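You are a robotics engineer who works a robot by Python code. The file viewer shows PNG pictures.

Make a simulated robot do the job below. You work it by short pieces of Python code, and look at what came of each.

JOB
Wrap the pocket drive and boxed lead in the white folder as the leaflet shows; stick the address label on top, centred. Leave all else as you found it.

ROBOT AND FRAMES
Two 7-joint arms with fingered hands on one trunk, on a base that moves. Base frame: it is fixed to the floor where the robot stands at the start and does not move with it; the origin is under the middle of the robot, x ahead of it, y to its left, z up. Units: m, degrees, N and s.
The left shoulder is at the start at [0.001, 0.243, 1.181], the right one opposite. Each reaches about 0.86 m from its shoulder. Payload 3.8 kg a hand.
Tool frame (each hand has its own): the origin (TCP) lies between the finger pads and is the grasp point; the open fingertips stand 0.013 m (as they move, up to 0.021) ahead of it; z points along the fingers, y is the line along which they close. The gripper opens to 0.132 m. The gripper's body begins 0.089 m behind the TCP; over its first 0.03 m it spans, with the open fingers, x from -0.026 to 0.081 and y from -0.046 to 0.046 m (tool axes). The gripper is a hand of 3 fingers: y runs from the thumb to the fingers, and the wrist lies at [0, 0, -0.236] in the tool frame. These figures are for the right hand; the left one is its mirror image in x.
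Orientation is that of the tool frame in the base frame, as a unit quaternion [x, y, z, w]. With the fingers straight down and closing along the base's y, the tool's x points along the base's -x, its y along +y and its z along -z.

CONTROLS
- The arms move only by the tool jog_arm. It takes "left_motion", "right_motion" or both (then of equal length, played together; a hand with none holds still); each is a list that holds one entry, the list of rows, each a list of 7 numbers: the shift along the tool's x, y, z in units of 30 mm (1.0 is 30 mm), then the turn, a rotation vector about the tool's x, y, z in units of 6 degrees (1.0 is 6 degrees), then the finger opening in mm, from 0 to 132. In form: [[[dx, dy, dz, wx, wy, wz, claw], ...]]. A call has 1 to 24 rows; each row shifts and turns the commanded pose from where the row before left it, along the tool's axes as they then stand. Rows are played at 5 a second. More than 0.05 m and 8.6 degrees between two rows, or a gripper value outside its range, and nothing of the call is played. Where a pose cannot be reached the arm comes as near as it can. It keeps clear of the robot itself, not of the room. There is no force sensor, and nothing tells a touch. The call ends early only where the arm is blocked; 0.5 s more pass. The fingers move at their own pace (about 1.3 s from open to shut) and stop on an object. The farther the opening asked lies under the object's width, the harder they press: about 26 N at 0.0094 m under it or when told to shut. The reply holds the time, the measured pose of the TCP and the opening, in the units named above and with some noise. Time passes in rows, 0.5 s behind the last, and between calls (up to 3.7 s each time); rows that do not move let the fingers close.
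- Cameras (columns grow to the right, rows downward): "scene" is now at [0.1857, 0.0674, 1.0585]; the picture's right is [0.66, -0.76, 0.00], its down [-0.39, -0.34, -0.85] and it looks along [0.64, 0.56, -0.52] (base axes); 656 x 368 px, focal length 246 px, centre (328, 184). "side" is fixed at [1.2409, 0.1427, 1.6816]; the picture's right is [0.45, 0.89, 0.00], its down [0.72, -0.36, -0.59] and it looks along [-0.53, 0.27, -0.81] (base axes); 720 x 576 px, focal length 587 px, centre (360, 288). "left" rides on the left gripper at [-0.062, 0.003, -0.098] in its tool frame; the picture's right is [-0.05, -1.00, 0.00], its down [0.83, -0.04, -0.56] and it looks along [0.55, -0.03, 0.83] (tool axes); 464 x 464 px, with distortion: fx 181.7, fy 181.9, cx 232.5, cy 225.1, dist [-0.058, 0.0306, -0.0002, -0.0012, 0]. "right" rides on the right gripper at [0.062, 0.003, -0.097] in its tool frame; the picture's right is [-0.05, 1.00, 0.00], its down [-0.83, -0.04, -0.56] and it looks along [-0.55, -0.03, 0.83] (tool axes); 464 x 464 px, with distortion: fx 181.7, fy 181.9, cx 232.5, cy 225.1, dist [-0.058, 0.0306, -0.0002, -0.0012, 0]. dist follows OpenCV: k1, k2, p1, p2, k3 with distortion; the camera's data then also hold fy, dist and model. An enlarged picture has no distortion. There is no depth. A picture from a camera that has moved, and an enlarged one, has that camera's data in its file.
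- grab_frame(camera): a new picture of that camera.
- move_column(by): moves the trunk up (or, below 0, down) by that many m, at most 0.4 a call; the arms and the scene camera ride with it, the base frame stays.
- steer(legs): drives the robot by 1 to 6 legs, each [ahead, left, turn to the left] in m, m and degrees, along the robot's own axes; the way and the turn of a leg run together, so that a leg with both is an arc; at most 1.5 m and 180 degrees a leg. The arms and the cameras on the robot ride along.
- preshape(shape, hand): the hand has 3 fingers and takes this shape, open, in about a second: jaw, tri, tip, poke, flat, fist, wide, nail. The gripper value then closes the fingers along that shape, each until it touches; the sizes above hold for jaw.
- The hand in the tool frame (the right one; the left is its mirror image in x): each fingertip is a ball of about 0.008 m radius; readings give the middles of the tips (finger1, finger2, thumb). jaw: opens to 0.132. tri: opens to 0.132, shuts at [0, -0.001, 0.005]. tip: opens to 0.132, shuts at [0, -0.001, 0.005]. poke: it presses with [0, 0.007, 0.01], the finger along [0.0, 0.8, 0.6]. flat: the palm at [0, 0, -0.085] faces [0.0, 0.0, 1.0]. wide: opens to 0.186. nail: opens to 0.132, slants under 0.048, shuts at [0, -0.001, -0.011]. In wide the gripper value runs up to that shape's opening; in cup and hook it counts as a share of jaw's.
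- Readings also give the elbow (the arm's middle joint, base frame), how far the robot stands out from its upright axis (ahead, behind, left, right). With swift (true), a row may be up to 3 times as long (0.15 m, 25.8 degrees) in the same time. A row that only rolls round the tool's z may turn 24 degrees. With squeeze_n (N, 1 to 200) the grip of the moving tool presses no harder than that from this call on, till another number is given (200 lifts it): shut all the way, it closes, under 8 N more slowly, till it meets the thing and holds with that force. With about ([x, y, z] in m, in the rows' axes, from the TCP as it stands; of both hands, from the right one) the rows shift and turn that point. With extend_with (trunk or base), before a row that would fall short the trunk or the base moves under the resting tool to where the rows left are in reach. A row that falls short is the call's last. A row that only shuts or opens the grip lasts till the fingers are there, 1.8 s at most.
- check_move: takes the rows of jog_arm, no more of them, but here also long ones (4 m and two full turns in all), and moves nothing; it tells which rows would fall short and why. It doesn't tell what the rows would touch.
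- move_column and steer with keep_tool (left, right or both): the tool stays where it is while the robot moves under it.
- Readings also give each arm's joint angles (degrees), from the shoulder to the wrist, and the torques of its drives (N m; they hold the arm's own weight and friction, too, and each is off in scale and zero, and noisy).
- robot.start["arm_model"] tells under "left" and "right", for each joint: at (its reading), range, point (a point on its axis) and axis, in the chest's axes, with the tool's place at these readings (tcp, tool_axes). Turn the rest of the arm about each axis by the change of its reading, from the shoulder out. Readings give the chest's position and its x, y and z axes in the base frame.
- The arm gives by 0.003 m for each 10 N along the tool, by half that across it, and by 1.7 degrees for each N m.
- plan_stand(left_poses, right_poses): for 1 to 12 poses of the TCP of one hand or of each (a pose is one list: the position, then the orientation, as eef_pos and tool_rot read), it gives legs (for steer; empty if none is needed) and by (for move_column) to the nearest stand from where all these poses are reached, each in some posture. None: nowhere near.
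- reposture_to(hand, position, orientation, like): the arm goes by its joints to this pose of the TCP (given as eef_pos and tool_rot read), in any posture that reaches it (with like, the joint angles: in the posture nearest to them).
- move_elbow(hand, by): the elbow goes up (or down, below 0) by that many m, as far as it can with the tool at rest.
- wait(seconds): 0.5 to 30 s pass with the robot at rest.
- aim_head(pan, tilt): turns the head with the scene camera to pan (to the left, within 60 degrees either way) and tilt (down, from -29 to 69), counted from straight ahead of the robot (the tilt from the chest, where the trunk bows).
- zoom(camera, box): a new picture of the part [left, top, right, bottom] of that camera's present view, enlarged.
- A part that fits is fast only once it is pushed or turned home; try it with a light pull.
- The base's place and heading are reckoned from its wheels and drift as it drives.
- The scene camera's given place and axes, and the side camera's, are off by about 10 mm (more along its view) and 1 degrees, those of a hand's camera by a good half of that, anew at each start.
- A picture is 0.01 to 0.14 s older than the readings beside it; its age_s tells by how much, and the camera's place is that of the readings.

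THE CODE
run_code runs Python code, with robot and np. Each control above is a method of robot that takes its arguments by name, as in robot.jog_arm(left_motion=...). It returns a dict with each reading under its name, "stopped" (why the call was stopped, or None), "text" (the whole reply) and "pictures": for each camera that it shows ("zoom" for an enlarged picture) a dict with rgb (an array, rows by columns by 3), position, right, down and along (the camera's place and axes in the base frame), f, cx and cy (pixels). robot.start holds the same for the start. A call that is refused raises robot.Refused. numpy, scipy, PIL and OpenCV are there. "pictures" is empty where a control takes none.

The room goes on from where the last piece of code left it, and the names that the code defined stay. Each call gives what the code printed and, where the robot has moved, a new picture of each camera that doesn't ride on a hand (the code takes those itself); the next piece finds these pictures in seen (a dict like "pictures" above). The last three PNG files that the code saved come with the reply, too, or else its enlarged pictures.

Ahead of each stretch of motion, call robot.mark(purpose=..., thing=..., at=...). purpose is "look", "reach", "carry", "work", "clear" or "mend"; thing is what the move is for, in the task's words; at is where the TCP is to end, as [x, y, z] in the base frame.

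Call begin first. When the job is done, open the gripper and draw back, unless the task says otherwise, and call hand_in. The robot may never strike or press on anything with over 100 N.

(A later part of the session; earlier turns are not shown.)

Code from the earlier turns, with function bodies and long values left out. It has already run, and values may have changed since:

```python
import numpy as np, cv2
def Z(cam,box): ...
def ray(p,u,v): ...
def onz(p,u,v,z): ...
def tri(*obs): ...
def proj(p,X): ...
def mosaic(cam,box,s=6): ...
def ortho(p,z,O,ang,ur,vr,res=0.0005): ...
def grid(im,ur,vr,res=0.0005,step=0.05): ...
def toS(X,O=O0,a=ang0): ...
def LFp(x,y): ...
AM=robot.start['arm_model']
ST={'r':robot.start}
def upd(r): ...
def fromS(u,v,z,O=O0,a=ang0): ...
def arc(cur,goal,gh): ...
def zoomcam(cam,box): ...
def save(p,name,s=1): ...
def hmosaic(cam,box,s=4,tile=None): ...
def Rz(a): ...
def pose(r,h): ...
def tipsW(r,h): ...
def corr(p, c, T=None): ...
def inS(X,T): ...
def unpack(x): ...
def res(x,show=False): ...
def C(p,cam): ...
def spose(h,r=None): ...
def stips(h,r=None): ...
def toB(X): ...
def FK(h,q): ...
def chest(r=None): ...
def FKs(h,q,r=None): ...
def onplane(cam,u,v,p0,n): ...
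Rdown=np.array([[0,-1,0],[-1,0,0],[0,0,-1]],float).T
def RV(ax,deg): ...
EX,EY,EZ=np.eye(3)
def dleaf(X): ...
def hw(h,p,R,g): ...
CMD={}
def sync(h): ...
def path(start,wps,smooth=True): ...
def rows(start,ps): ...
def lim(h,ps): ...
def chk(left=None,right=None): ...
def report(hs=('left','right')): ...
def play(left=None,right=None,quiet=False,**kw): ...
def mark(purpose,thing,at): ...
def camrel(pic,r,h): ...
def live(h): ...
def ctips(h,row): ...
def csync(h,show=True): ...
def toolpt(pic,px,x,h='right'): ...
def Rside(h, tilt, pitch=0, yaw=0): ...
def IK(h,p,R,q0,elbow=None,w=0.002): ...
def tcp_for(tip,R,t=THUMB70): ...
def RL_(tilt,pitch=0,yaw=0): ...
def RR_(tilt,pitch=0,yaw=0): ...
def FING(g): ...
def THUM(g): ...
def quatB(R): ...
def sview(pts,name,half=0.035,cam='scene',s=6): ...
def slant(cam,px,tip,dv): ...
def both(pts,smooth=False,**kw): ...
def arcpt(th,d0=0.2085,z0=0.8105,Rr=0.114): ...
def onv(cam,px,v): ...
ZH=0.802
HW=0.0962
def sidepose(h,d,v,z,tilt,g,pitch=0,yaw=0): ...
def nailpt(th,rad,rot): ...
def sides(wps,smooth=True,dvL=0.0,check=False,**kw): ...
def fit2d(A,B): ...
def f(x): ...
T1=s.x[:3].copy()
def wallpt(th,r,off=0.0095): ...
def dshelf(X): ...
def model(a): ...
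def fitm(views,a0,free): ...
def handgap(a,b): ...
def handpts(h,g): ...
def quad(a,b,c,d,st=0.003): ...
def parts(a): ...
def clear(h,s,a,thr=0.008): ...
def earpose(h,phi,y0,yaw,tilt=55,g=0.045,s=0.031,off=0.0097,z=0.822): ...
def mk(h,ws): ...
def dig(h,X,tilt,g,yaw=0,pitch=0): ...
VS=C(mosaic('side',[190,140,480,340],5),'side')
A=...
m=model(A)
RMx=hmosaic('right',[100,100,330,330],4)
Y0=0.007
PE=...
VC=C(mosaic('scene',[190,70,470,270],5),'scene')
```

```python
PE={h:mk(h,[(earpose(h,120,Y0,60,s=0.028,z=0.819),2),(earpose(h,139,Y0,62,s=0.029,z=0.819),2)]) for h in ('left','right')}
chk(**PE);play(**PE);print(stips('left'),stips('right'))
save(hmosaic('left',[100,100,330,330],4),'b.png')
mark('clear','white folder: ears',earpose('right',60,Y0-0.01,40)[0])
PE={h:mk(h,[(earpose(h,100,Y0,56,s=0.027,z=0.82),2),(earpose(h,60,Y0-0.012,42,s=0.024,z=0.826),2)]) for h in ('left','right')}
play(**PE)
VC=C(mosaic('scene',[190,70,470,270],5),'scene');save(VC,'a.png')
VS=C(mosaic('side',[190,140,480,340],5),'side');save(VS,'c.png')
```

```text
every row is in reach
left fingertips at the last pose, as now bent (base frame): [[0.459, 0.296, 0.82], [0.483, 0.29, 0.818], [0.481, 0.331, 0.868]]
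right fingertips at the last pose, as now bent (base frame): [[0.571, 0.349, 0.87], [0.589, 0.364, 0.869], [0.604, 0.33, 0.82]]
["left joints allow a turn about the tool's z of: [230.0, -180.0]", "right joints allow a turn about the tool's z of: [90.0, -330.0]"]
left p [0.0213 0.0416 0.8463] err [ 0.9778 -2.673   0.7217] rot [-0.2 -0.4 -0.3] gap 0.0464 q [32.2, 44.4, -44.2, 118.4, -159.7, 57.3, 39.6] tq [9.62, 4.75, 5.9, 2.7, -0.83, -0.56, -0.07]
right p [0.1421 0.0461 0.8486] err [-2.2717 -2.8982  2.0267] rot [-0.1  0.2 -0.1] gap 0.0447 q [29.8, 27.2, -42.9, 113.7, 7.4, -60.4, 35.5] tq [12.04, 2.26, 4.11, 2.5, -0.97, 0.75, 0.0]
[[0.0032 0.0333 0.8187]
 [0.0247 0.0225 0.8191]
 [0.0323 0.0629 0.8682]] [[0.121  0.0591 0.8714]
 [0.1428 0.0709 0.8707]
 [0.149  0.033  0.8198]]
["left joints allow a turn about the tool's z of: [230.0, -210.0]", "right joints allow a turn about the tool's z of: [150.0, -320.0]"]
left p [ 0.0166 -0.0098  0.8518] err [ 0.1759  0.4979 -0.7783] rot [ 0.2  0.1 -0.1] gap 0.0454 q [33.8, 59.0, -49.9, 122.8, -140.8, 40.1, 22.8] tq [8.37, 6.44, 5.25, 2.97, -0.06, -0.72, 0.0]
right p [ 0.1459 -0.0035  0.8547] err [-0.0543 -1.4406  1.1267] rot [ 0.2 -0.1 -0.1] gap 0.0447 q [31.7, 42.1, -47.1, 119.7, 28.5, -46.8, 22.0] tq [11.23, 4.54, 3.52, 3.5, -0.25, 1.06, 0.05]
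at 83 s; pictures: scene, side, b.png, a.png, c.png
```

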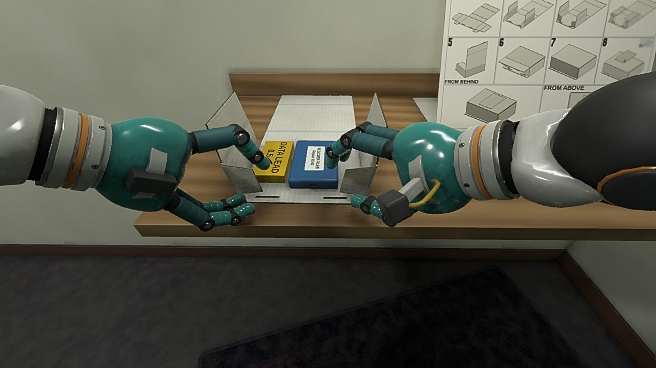

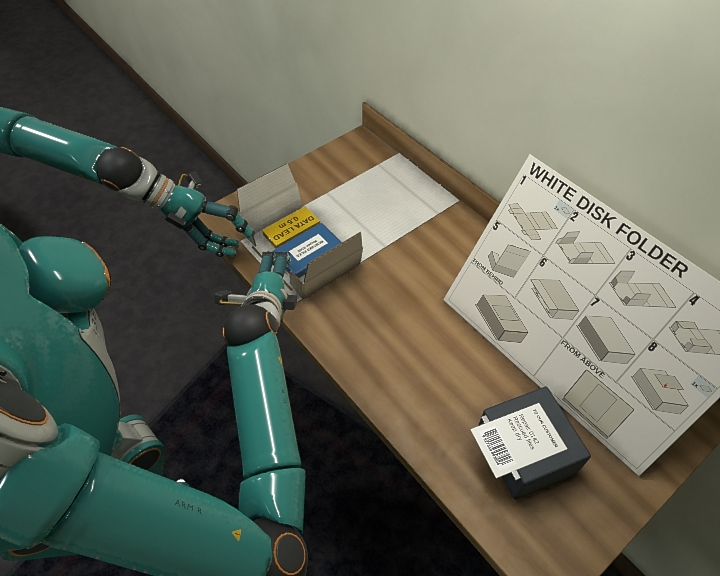

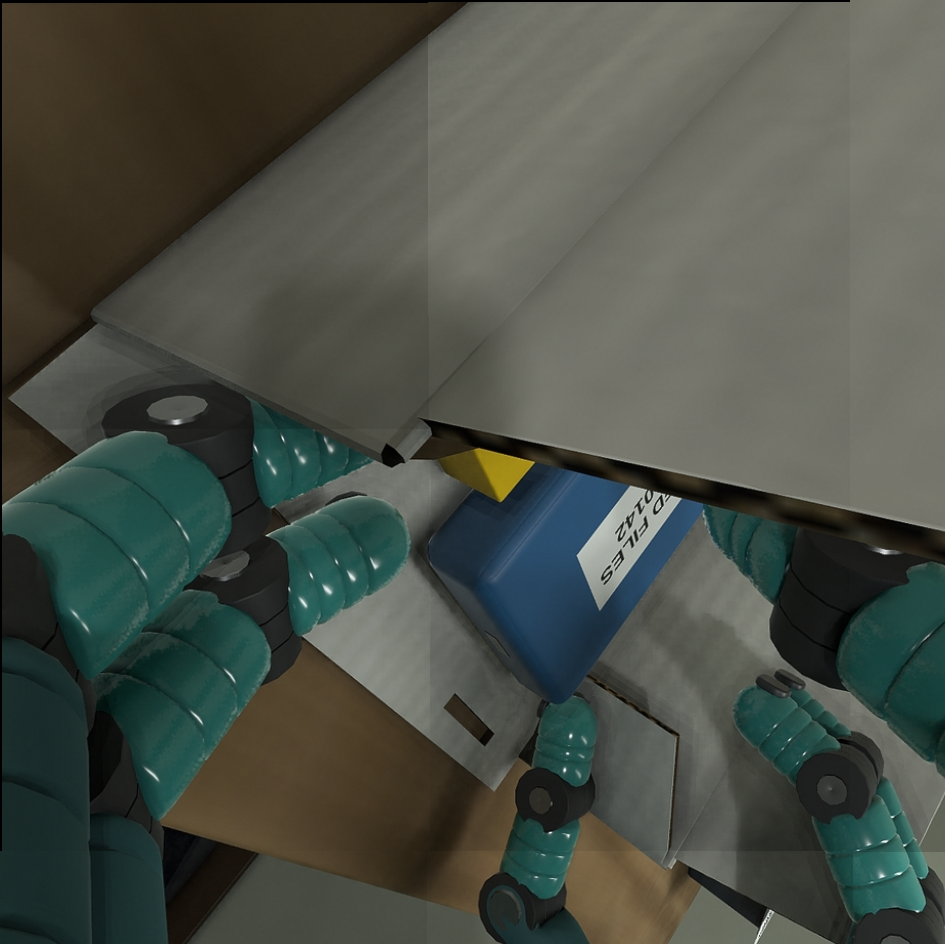

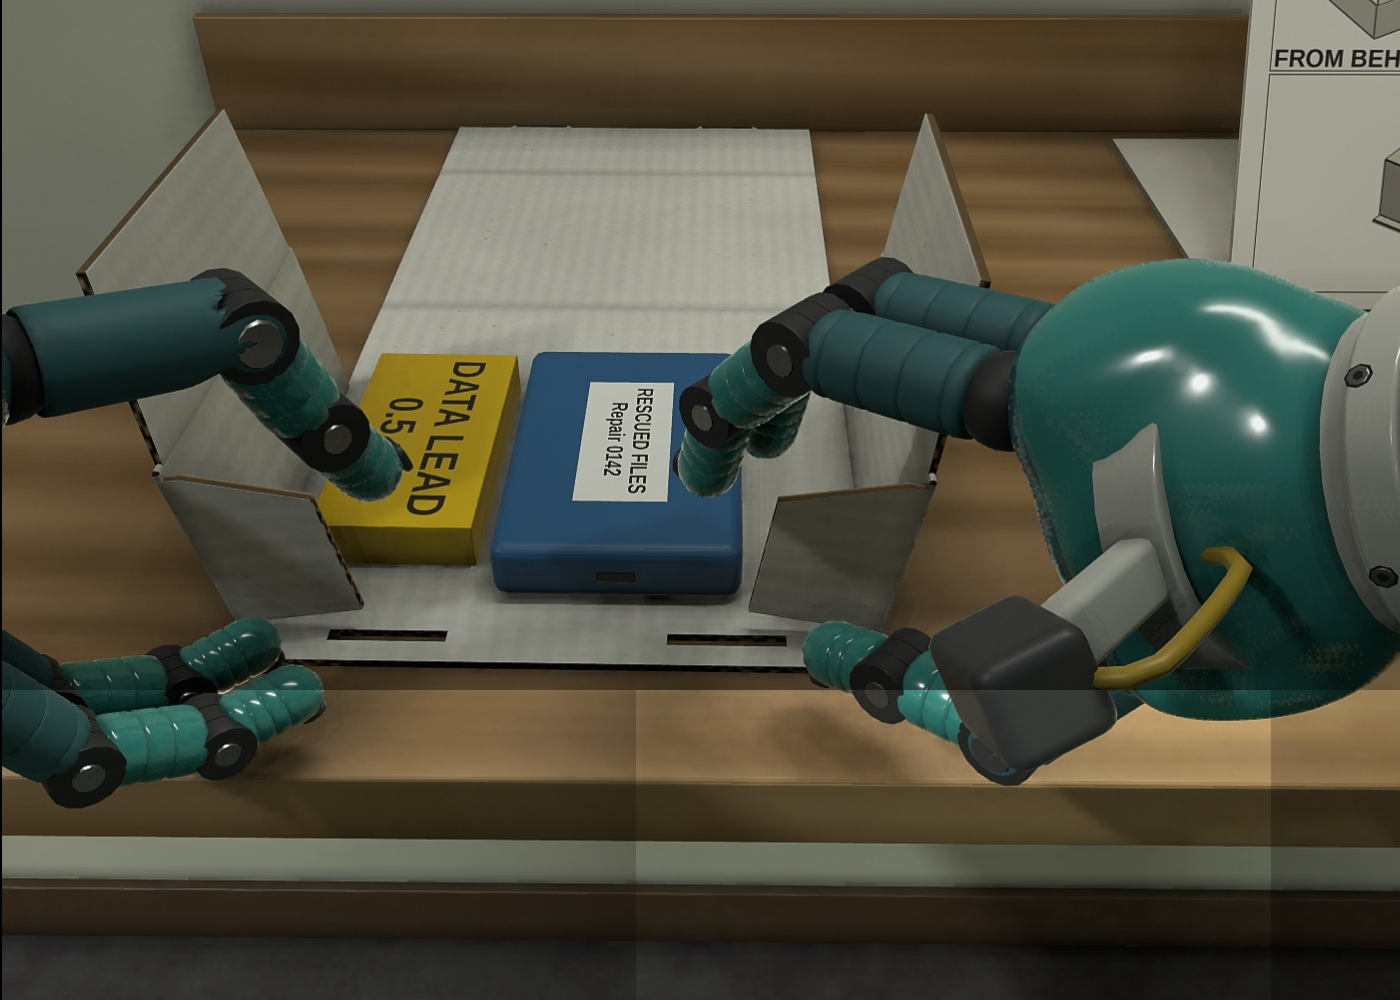

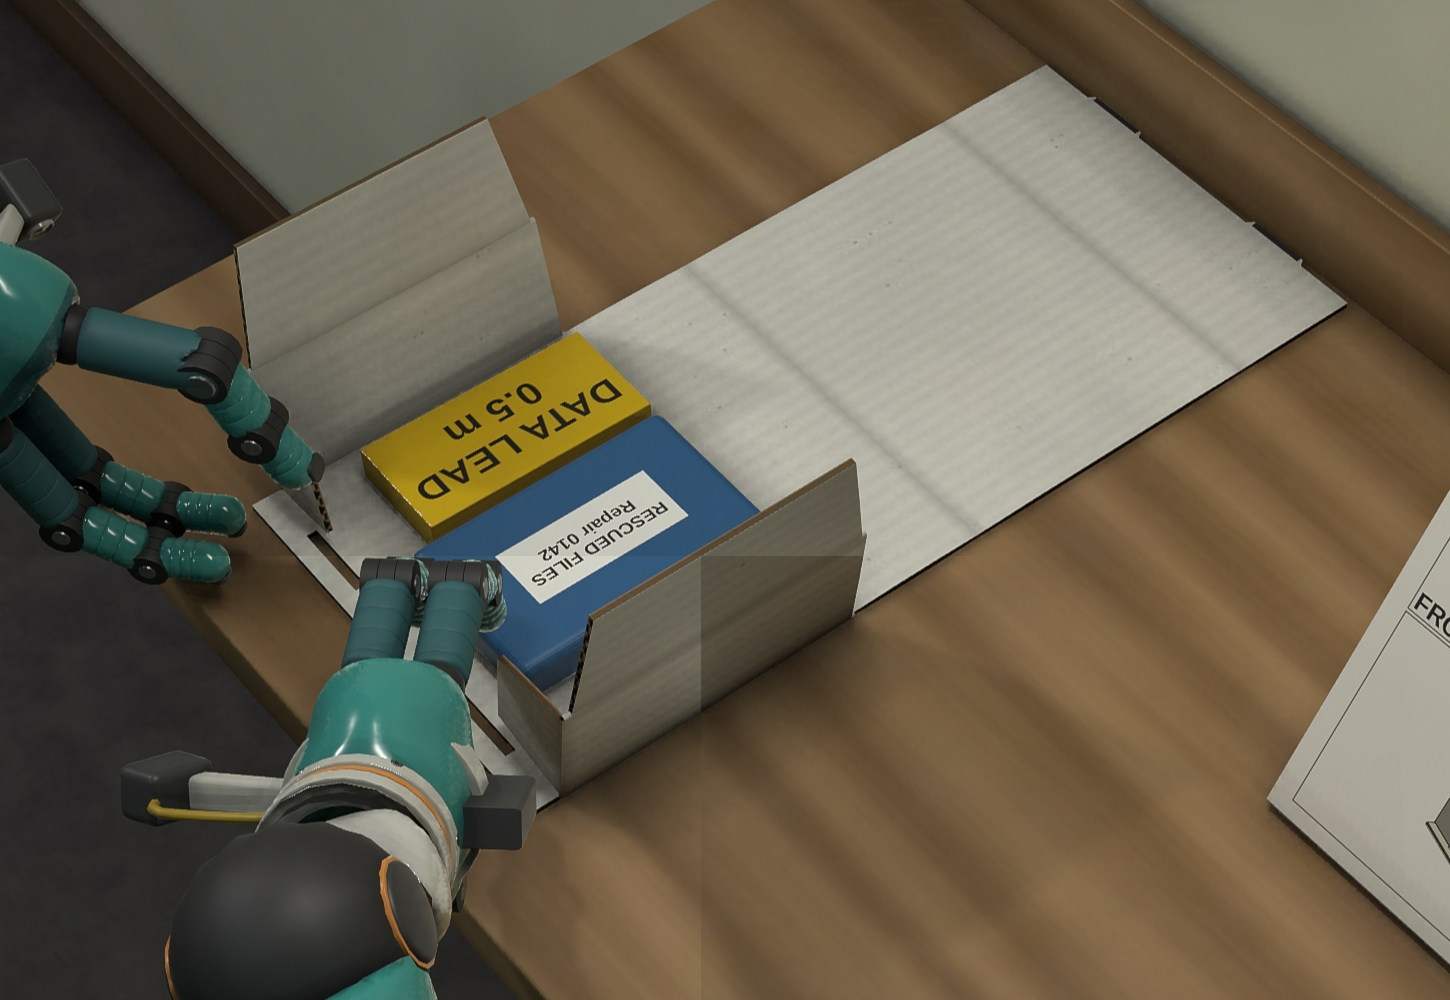

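```python
A=fitm([(VC,dict(Lflap_f=(86,273),Lflap_b=(225,110),Lwall_b=(291,248),Lear_out=(316,495),Lear_in=(363,603),Rear_out=(778,497),Rear_in=(750,606),Rflap_b=(926,114),Rflap_f=(980,281),Lend=(460,127),Rend=(809,130))),(VS,dict(Lend=(1046,65),Rend=(1347,305),Lflap_f=(238,247),Lflap_b=(487,120),Lwall_b=(535,218),Rflap_b=(851,459),Rflap_f=(588,616),Rwall_b=(862,533),Llip=(253,506)))],dict(x=-0.019,y=0.007,yaw=0,wL=80,wR=80,eL=90,eR=90),['x','y','yaw','wL','wR','eL','eR','fL','fR'])
for h in ('left','right'): print(h,clear(h,CMD[h],A,0.015))
```

```text
{'x': -0.0194, 'y': 0.0059, 'yaw': -0.7, 'wL': 80.9, 'wR': 80.3, 'eL': 91.3, 'eR': 92.6, 'fL': 0.2, 'fR': 1.3} max res 4.0
left {'shelf': (13.5, 23)}
right {'earR': (14.1, 18)}
at 83 s; pictures: none, as the robot has not moved
```

```python
UC=0.0962-0.0194;Y0=0.0059
def flappose(h,psi,tw,tilt,yaw,s=0.041,gap=0.0,v=0.075,extra=0.0):
    """closed hand placed so that it just touches the flap's outer face at flap direction psi, wall angle tw"""
    sg=1 if h=='right' else -1;t=np.radians(tw);f=np.radians(psi)
    c=np.array([UC+sg*(HW+0.0595*np.cos(t)),Y0+v,ZH+0.0595*np.sin(t)]);e=np.array([sg*np.cos(f),0,np.sin(f)]);n=np.array([sg*np.sin(f),0,-np.cos(f)])
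    R=RR_(tilt,0,-yaw) if h=='right' else RL_(tilt,0,-yaw)
    S=handpts(h,gap);X=S[:,:3]@R.T;tips=[0,18,36]
    i=tips[int(np.argmin(X[tips]@n))];p=c+e*s+n*0.0098-X[i]
    Xw=X+p-c;ok=(Xw@e>0)&(Xw@e<0.0545);d=np.where(ok,Xw@n-S[:,3]-0.0015,1);j=int(np.argmin(d))
    return (p+n*(extra-d[j]),R,gap),(j,round(float(Xw[j]@e),3))
seq=[(82,81,45,42,0.006),(105,92,42,44,0),(130,93,38,46,0),(155,93,33,48,0),(180,93,29,50,0),(200,93,26,50,0),(215,93,24,50,0)]
WF={'left':[],'right':[]}
for psi,tw,t,yw,ex in seq:
    l,il=flappose('left',psi,tw,t-12,yw+8,extra=ex);r_,ir=flappose('right',psi,tw,t,yw,extra=ex)
    a={**A,'wL':tw,'wR':tw,'fL':psi-tw,'fR':psi-tw};WF['left'].append(l);WF['right'].append(r_)
    print(psi,il,ir,clear('left',l,a),clear('right',r_,a),round(handgap(l,r_),3))
csync('left');csync('right');PF={}
for h in WF:
    sg=1 if h=='right' else -1;p,R,g=WF[h][0]
    pre=(np.array([p[0]+sg*0.004,-0.008,0.885]),CMD[h][1],0.02)
    PF[h]=mk(h,[(pre,3),(WF[h][0],4)]+[(s,2) for s in WF[h][1:]]);print(lim(h,PF[h]),[clear(h,s,A) for s in PF[h][:7]])
chk(**PF)
```

```text
82 (38, 0.05) (3, 0.054) {'flapL': (7.0, 40)} {'flapR': (7.3, 5)} 0.236
105 (0, 0.041) (0, 0.041) {'flapL': (2.6, 0)} {'flapR': (2.7, 0)} 0.162
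130 (0, 0.041) (0, 0.041) {'flapL': (2.5, 0)} {'flapR': (2.5, 0)} 0.123
155 (0, 0.041) (36, 0.041) {'flapL': (2.3, 0)} {'flapR': (2.3, 36)} 0.072
180 (0, 0.041) (36, 0.041) {'flapL': (1.7, 18)} {'flapR': (2.2, 36)} 0.053
200 (18, 0.041) (36, 0.041) {'flapL': (2.0, 18)} {'flapR': (2.1, 36)} 0.025
215 (23, 0.027) (36, 0.041) {'flapL': (1.7, 23)} {'wallR': (3.0, 46), 'flapR': (1.8, 41)} 0.027
left csync dp [0.1207 0.1993 0.0541] dR [-0.02 -0.01  0.03]
right csync dp [-0.3345 -0.4512  0.2588] dR [ 0.02 -0.02 -0.02]
(np.float64(0.0397), np.float64(4.69), 19) [{}, {}, {}, {}, {'flapL': (7.9, 40)}, {'flapL': (7.2, 40)}, {'flapL': (6.1, 40)}]
(np.float64(0.0409), np.float64(2.69), 19) [{'flapR': (2.3, 18)}, {}, {}, {}, {}, {'flapR': (8.0, 5)}, {'flapR': (6.2, 5)}]
every row is in reach
left fingertips at the last pose, as now bent (base frame): [[0.463, 0.324, 0.842], [0.485, 0.315, 0.841], [0.493, 0.377, 0.856]]
right fingertips at the last pose, as now bent (base frame): [[0.538, 0.38, 0.862], [0.553, 0.399, 0.862], [0.592, 0.355, 0.837]]
at 83 s; pictures: scene, side
```

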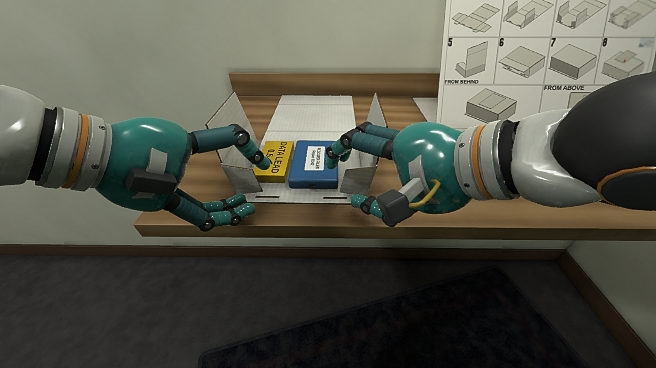

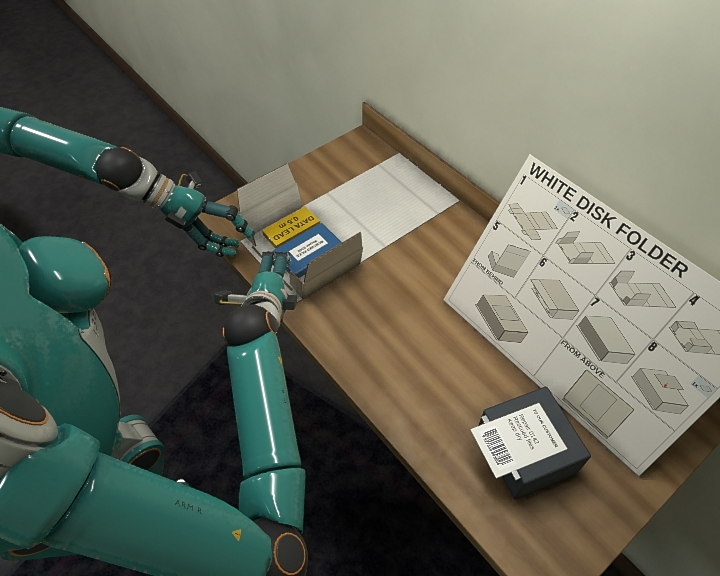

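```python
PF={}
for h in WF:
    sg=1 if h=='right' else -1
    WF[h]=[(np.array([p[0],Y0+0.078,p[2]]),R,g) for p,R,g in WF[h]];p,R,g=WF[h][0]
    pre0=(CMD[h][0]+[sg*0.012,-0.012,0.006],CMD[h][1],0.03)
    pre=(np.array([p[0]+sg*0.005,-0.008,0.885]),CMD[h][1],0.0)
    PF[h]=mk(h,[(pre0,1),(pre,3),(WF[h][0],4)]+[(s,2) for s in WF[h][1:]]);print(lim(h,PF[h]),[clear(h,s,A) for s in PF[h][:8]])
mark('work','white folder: top flaps',WF['right'][-1][0])
play(left=PF['left'][:14],right=PF['right'][:14])
VC=C(mosaic('scene',[190,70,470,270],5),'scene');save(VC,'a.png')
VS=C(mosaic('side',[190,140,480,340],5),'side');save(VS,'c.png')
```

```text
(np.float64(0.0315), np.float64(4.69), 20) [{}, {}, {}, {}, {}, {}, {}, {'flapL': (6.2, 40)}]
(np.float64(0.0322), np.float64(2.69), 20) [{}, {}, {}, {}, {}, {}, {}, {'flapR': (6.2, 5)}]
["left joints allow a turn about the tool's z of: [210.0, -180.0]", "right joints allow a turn about the tool's z of: [190.0, -340.0]"]
left p [0.0094 0.0836 0.8964] err [-0.5468 -0.3019  1.2375] rot [ 0.1  0.  -0. ] gap 0.0003 q [68.7, 48.7, -59.9, 98.9, -113.7, 73.3, 28.7] tq [13.11, 3.07, 5.6, 1.68, 0.09, -0.68, -0.01]
right p [0.1346 0.0816 0.8958] err [ 0.3937 -2.3392 -0.3781] rot [ 0.1 -0.1  0.1] gap 0.0 q [63.1, 37.5, -54.7, 100.2, 52.8, -68.9, 26.9] tq [15.05, 3.99, 4.61, 1.84, -0.32, 0.68, 0.04]
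at 87 s; pictures: scene, side, a.png, c.png
```

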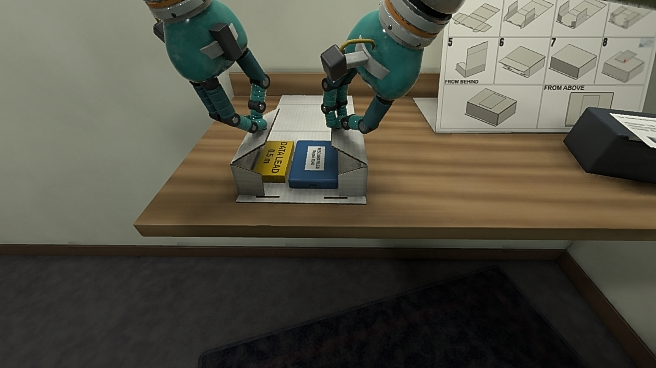

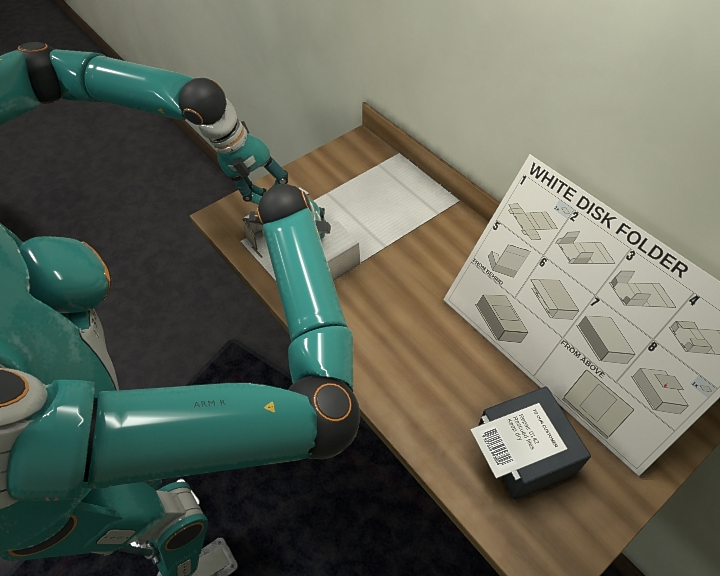

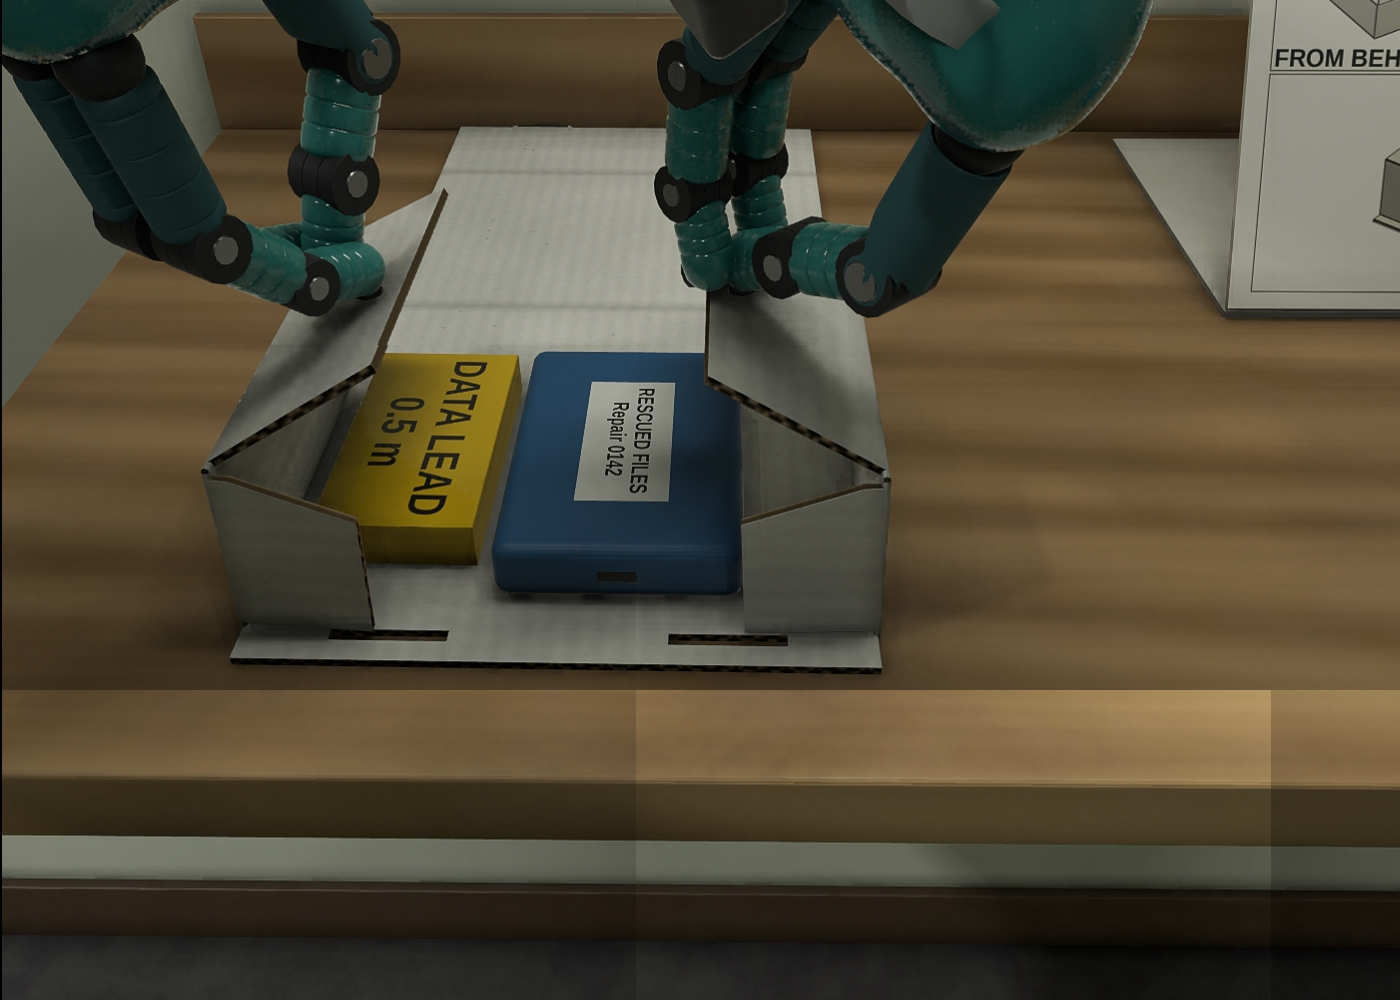

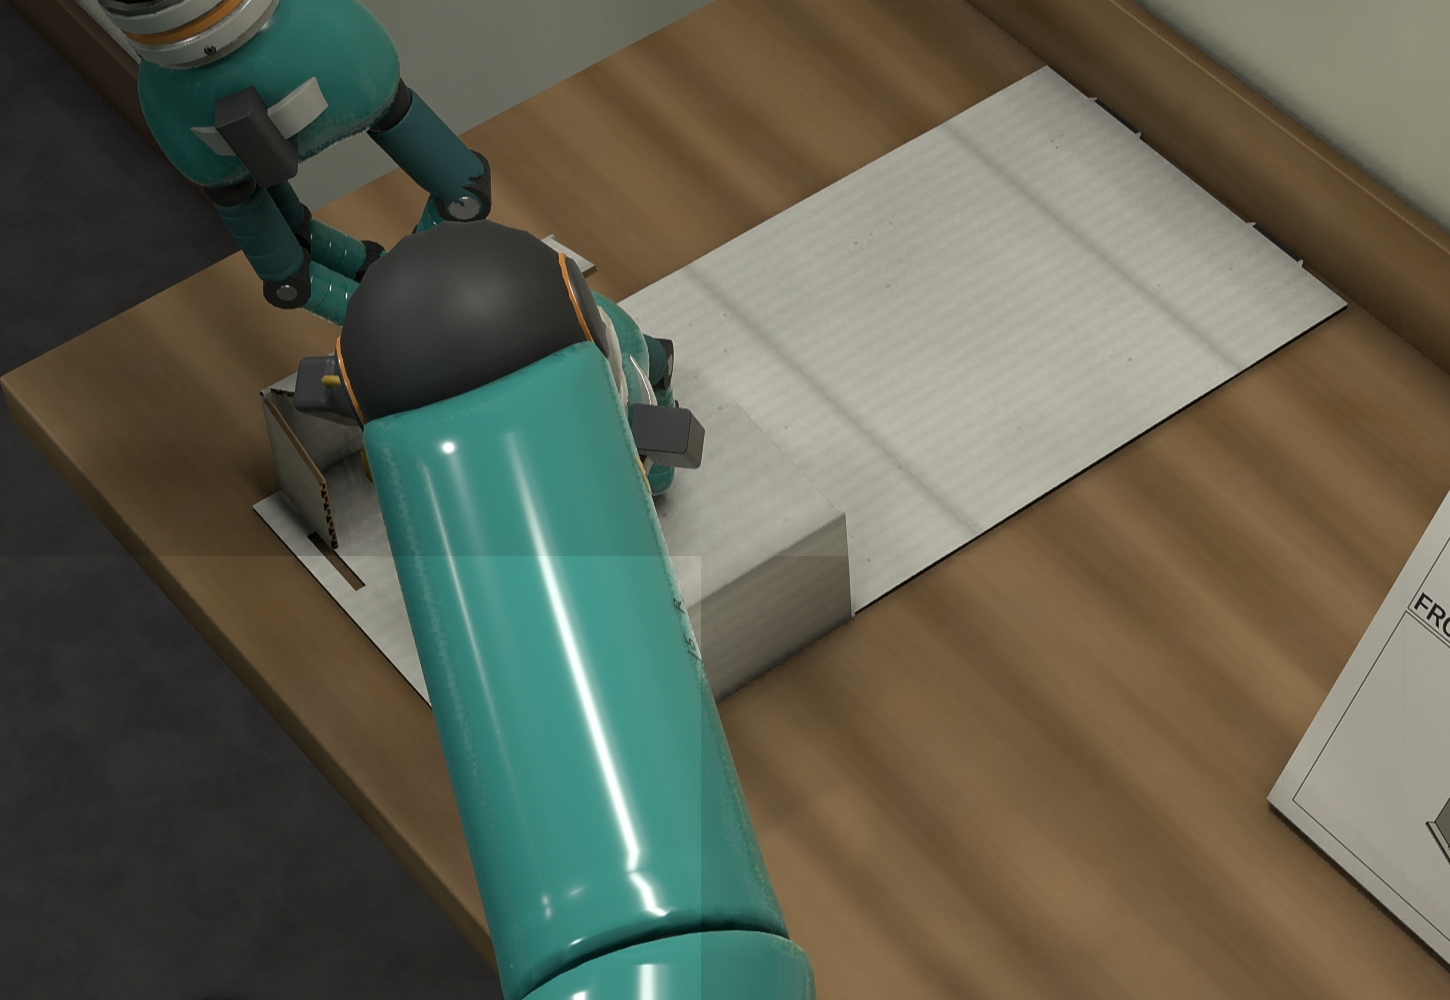

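```python
play(left=PF['left'][14:],right=PF['right'][14:]);print(stips('left'),stips('right'))
VC=C(mosaic('scene',[210,100,410,230],6),'scene');save(VC,'a.png')
PU={}
for h in WF:
    sg=1 if h=='right' else -1;p,R,g=WF[h][3]
    PU[h]=mk(h,[((WF[h][4][0]+[0,0,0.004],WF[h][4][1],0),2),((p+[sg*0.03,0,0.012],R,0),2)])
mark('clear','white folder: top flaps',PU['right'][-1][0])
play(**PU)
VD=C(mosaic('scene',[200,80,420,230],6),'scene');save(VD,'b.png')
```

```text
["left joints allow a turn about the tool's z of: [200.0, -170.0]", "right joints allow a turn about the tool's z of: [190.0, -210.0]"]
left p [0.0366 0.0845 0.8549] err [-0.6412  0.561   1.579 ] rot [ 0.  -0.2 -0.1] gap 0.0003 q [71.4, 38.7, -63.9, 86.7, -112.0, 77.9, 28.4] tq [13.39, 5.18, 5.24, 1.16, -0.26, -0.06, 0.11]
right p [0.1277 0.0822 0.8537] err [ 0.3612 -1.726  -0.0511] rot [ 0.1 -0.   0. ] gap 0.0 q [65.2, 31.5, -58.0, 90.6, 54.5, -73.2, 26.2] tq [16.94, 3.34, 4.43, 2.01, -0.39, 0.19, 0.13]
[[0.0269 0.0903 0.8511]
 [0.0475 0.0782 0.8511]
 [0.0369 0.0852 0.8543]] [[0.1139 0.0792 0.851 ]
 [0.1321 0.0952 0.8524]
 [0.1277 0.0826 0.8506]]
["left joints allow a turn about the tool's z of: [200.0, -180.0]", "right joints allow a turn about the tool's z of: [200.0, -330.0]"]
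left p [-0.0196  0.0841  0.9079] err [0.4858 0.171  0.7375] rot [ 0.1 -0.1 -0. ] gap 0.0003 q [67.7, 53.2, -58.2, 100.5, -110.9, 73.1, 25.6] tq [13.93, 4.5, 6.24, 0.95, -0.02, -0.34, 0.01]
right p [0.1647 0.0832 0.9086] err [ 0.4738 -0.7116  0.4219] rot [0. 0. 0.] gap 0.0 q [62.2, 42.4, -53.0, 102.8, 56.0, -68.5, 24.7] tq [16.83, 4.09, 5.06, 1.65, -0.28, 0.52, 0.08]
at 92 s; pictures: scene, side, a.png, b.png
```

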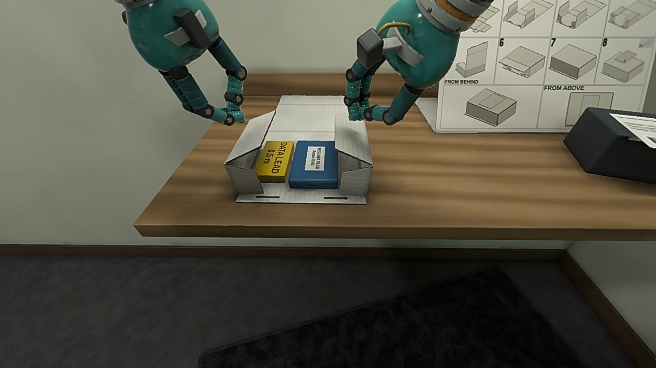

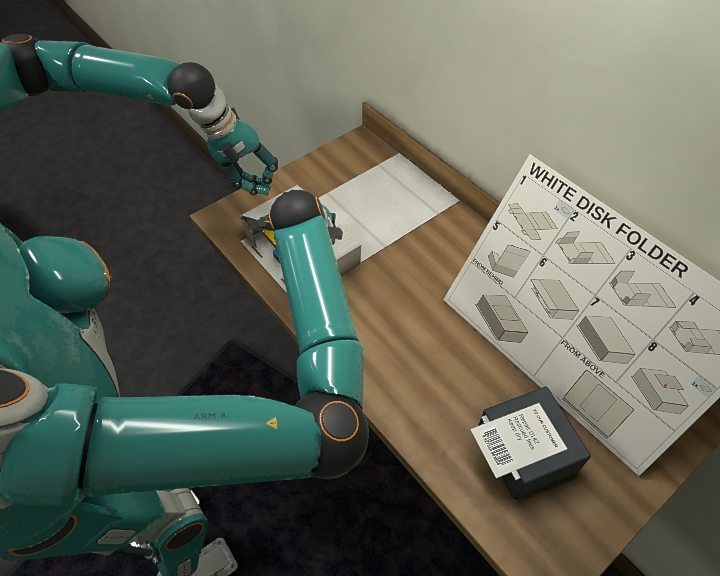

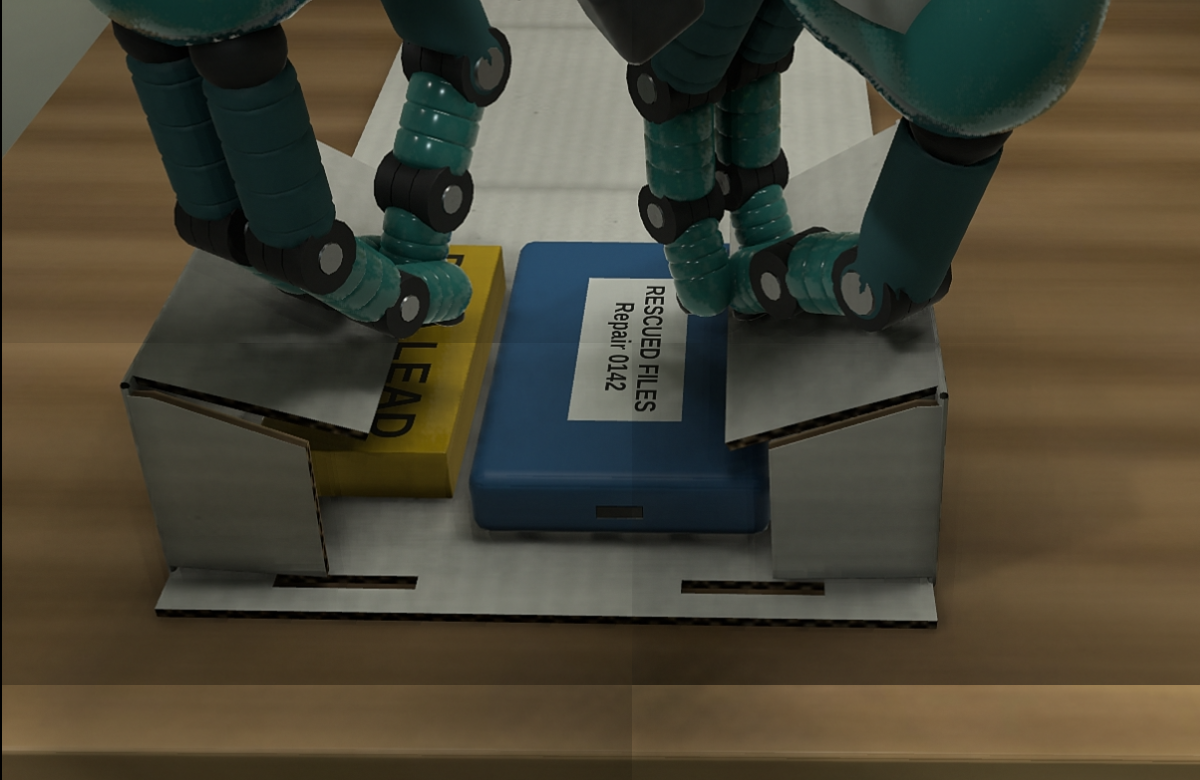

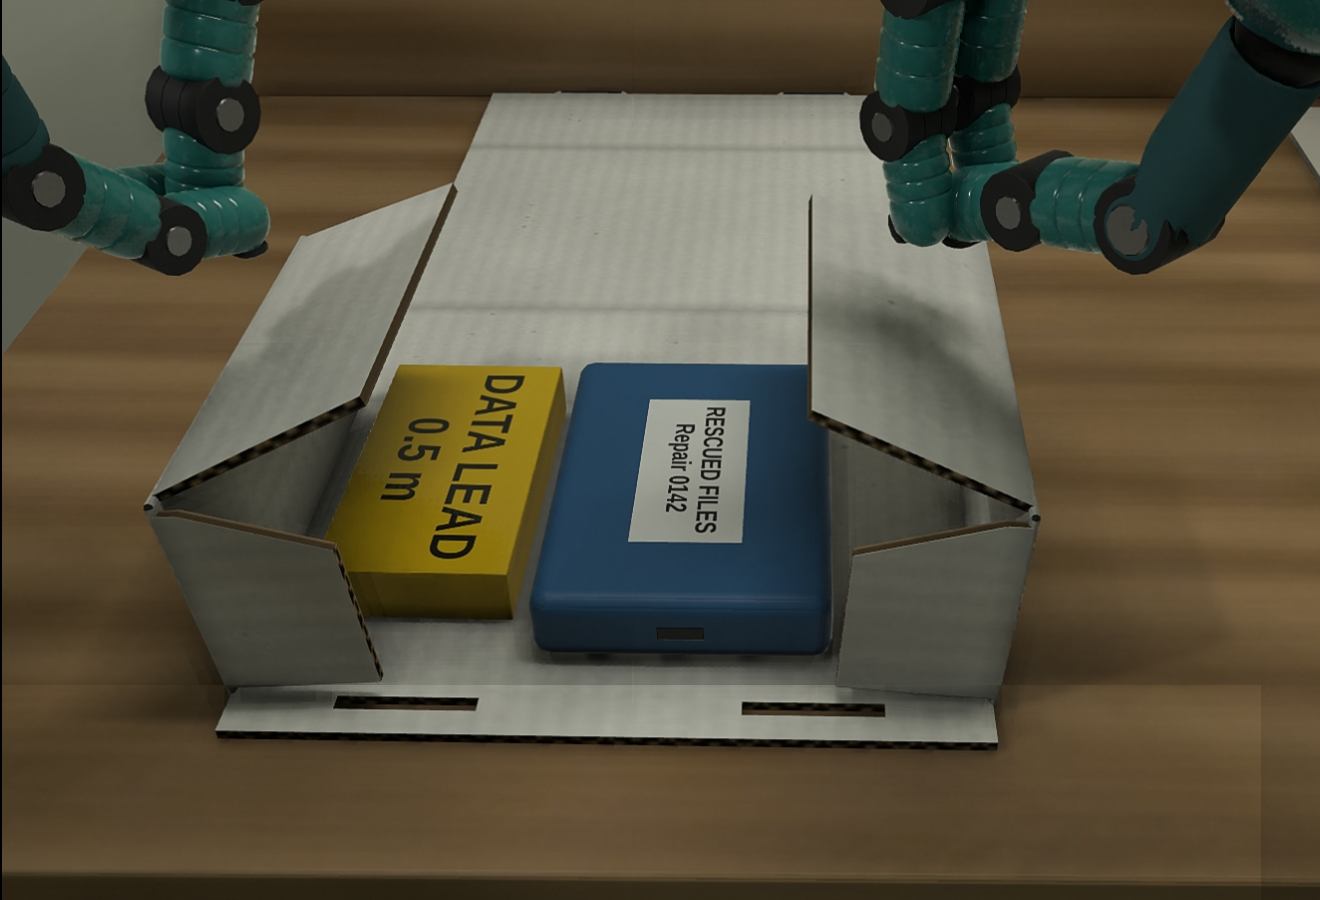

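```python
A1=fitm([(VC,dict(Lflap_f=(367,438),Rflap_f=(726,448),Lear_out=(309,445),Lear_in=(328,572),Rear_out=(770,448),Rear_in=(773,577),Llip=(156,609),Rlip=(937,620),Lwall_f=(130,386),Rwall_f=(939,396)))],{**A,'wL':93,'wR':93,'fL':110,'fR':110},['x','y','yaw','wL','wR','eL','eR','fL','fR'])
A=fitm([(VD,dict(Lflap_f=(365,406),Lflap_b=(457,190),Rflap_f=(809,418),Lear_out=(337,547),Lear_in=(383,678),Rear_out=(853,553),Rear_in=(836,684),Llip=(216,730),Rlip=(997,743),Lend=(493,93),Lwall_f=(154,508),Rwall_f=(1031,518)))],{**A,'wL':85,'wR':85,'fL':75,'fR':75},['x','y','yaw','wL','wR','eL','eR','fL','fR'])
print(inS(np.r_[ST['r']['robot x, y, heading'][:2],0],T1),chest()[0])
```

```text
{'x': -0.019, 'y': 0.0059, 'yaw': -0.6, 'wL': 93.6, 'wR': 93.2, 'eL': 89.3, 'eR': 89.6, 'fL': 111.5, 'fR': 113.3} max res 2.4
{'x': -0.019, 'y': 0.0056, 'yaw': -0.6, 'wL': 85.3, 'wR': 86.2, 'eL': 89.5, 'eR': 90.4, 'fL': 71.6, 'fR': 73.2} max res 2.9
[ 0.1184 -0.4458  0.    ] [ 0.121  -0.462   1.1828]
at 92 s; pictures: none, as the robot has not moved
```

```python
R0T=np.array([[0,0,-1],[0,1,0],[1,0,0]],float).T
def RT(yaw,incl,pitch=0): return RV(EX,pitch)@RV(EZ,yaw)@RV(EY,incl)@R0T
def THb(g): return np.array([0,-g/2-0.0085,0.0038])
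def lidpose(bx,by,b,l,r,uin,R,g=0.10,extra=0.0):
    """left thumb on the lid's outer face, r beyond the lid's crease, uin inside its left edge; b, l crease angles"""
    c=np.array([bx+uin,by+0.151+0.063*np.cos(np.radians(b)),ZH+0.063*np.sin(np.radians(b))]);t=np.radians(b+l)
    e=np.array([0,np.cos(t),np.sin(t)]);n=np.array([0,np.sin(t),-np.cos(t)])
    S=handpts('left',g)[36:48];X=S[:,:3]@R.T;p=c+e*r+n*0.0098-X[0];Xw=X+p-c
    for _ in range(3):
        du=np.maximum(-uin-Xw[:,0],0);d=np.hypot(np.maximum(Xw@n-0.0013,0),du)-S[:,3];j=int(np.argmin(d));Xw=Xw-n*d[j];p=p-n*d[j]
    return (p+n*extra,R,g)
BX,BY=-0.177,0.001
def lidseq(bx,by):
    o=[(tcp_for([bx+0.014,by+0.255,0.789],RT(48,12),THb(0.1)),RT(48,12),0.1)]
    for b,l,r,uin,R in [(12,3,0.042,0.020,RT(46,10)),(30,5,0.046,0.026,RT(38,10)),(55,7,0.06,0.03,RT(26,14)),(78,9,0.075,0.034,RT(15,24)),(90,12,0.09,0.042,RT(10,38)),(90,32,0.11,0.06,RT(6,52)),(90,55,0.10,0.075,RT(3,62,-4)),(90,75,0.095,0.08,RT(0,68,-10)),(90,88,0.095,0.08,RT(0,72,-14))]:
        o.append(lidpose(bx,by,b,l,r,uin,R))
    return o
LS=lidseq(BX,BY)
for s in LS: print(s[0],s[0]-0.236*s[1][:,2])
def RF(lean,pitch,yaw=0): return RV(EZ,yaw)@RV(EY,lean)@RV(EX,pitch)@RV(EZ,-90)@Rdown    # right: thumb near, fingers far
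RS=[(np.array([BX+0.105,0.06,0.836]),RF(12,8),0),(tcp_for([BX+0.13,-0.045,0.885],RF(25,20),THb(0.08)),RF(25,20),0.08),(tcp_for([BX+0.13,-0.001,0.835],RF(25,30),THb(0.08)),RF(25,30),0.08)]
rb=inS(np.r_[ST['r']['robot x, y, heading'][:2],0],T1)
def margin(h,seq,shift,q0):
    out=[];q=np.array(q0,float);rg=np.array(AM[h]['range'])
    for p,R,g in seq:
        q,e,pts=IK(h,p-shift,R,q);out.append((round(e*1000),int(np.minimum(q-rg[:,0],rg[:,1]-q).min()),int(q[3])))
    return out
for ru,rv in [(0.02,-0.36),(-0.06,-0.38),(-0.12,-0.38),(-0.12,-0.41)]:
    sh=np.array([ru-rb[0],rv-rb[1],0]);print(ru,rv,margin('left',LS,sh,ST['r']['left_joint angles']),margin('right',RS,sh,ST['r']['right_joint angles']))
pb=lambda s:[*map(float,toB(s[0])),*quatB(s[1])]
print(robot.plan_stand(left_poses=[pb(s) for s in LS],right_poses=[pb(s) for s in RS]))
```

```text
[-0.209   0.2924  0.7898] [-0.3634  0.1208  0.8389]
[-0.2021  0.2969  0.8046] [-0.3636  0.1297  0.8456]
[-0.1906  0.3039  0.8366] [-0.3737  0.1608  0.8775]
[-0.1768  0.2922  0.894 ] [-0.3826  0.1918  0.9511]
[-0.1624  0.2455  0.9394] [-0.3707  0.1896  1.0354]
[-0.149   0.2026  0.9588] [-0.3321  0.1703  1.1041]
[-0.1261  0.1592  0.9673] [-0.2706  0.144   1.1533]
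[-0.1074  0.1336  0.9306] [-0.218   0.1423  1.1389]
[-0.0989  0.1206  0.8934] [-0.1873  0.1586  1.1088]
[-0.0985  0.1148  0.8685] [-0.1715  0.1691  1.0863]
0.02 -0.36 [(0, 6, 46), (0, 5, 44), (0, 1, 36), (0, 0, 40), (0, 0, 59), (0, 0, 75), (0, 0, 88), (10, 0, 90), (14, 0, 85), (17, 0, 81)] [(0, 25, 90), (0, 19, 124), (0, 24, 119)]
-0.06 -0.38 [(0, 6, 45), (0, 5, 43), (0, 1, 35), (0, 0, 39), (0, 0, 57), (0, 0, 72), (0, 0, 83), (1, 0, 82), (5, 0, 76), (8, 0, 72)] [(0, 26, 97), (0, 14, 129), (0, 19, 124)]
-0.12 -0.38 [(0, 4, 47), (0, 4, 45), (0, 0, 39), (0, 0, 43), (0, 0, 60), (0, 0, 73), (0, 0, 81), (0, 0, 77), (2, 0, 69), (5, 0, 65)] [(0, 28, 103), (0, 10, 133), (0, 15, 128)]
-0.12 -0.41 [(0, 11, 28), (0, 10, 22), (3, 7, 10), (1, 0, 10), (0, 0, 45), (0, 0, 61), (0, 0, 71), (0, 0, 67), (3, 0, 59), (7, 0, 55)] [(0, 30, 96), (0, 16, 127), (0, 21, 122)]
{'stopped': None, 'text': 'legs: [[0.15, 0.45, 0.0], [0.0, 0.0, -30.0]]\nby: 0.0', 'legs': [[0.15, 0.45, 0.0], [0.0, 0.0, -30.0]], 'by': 0.0, 'pictures': {}}
at 94 s; pictures: scene, side
```

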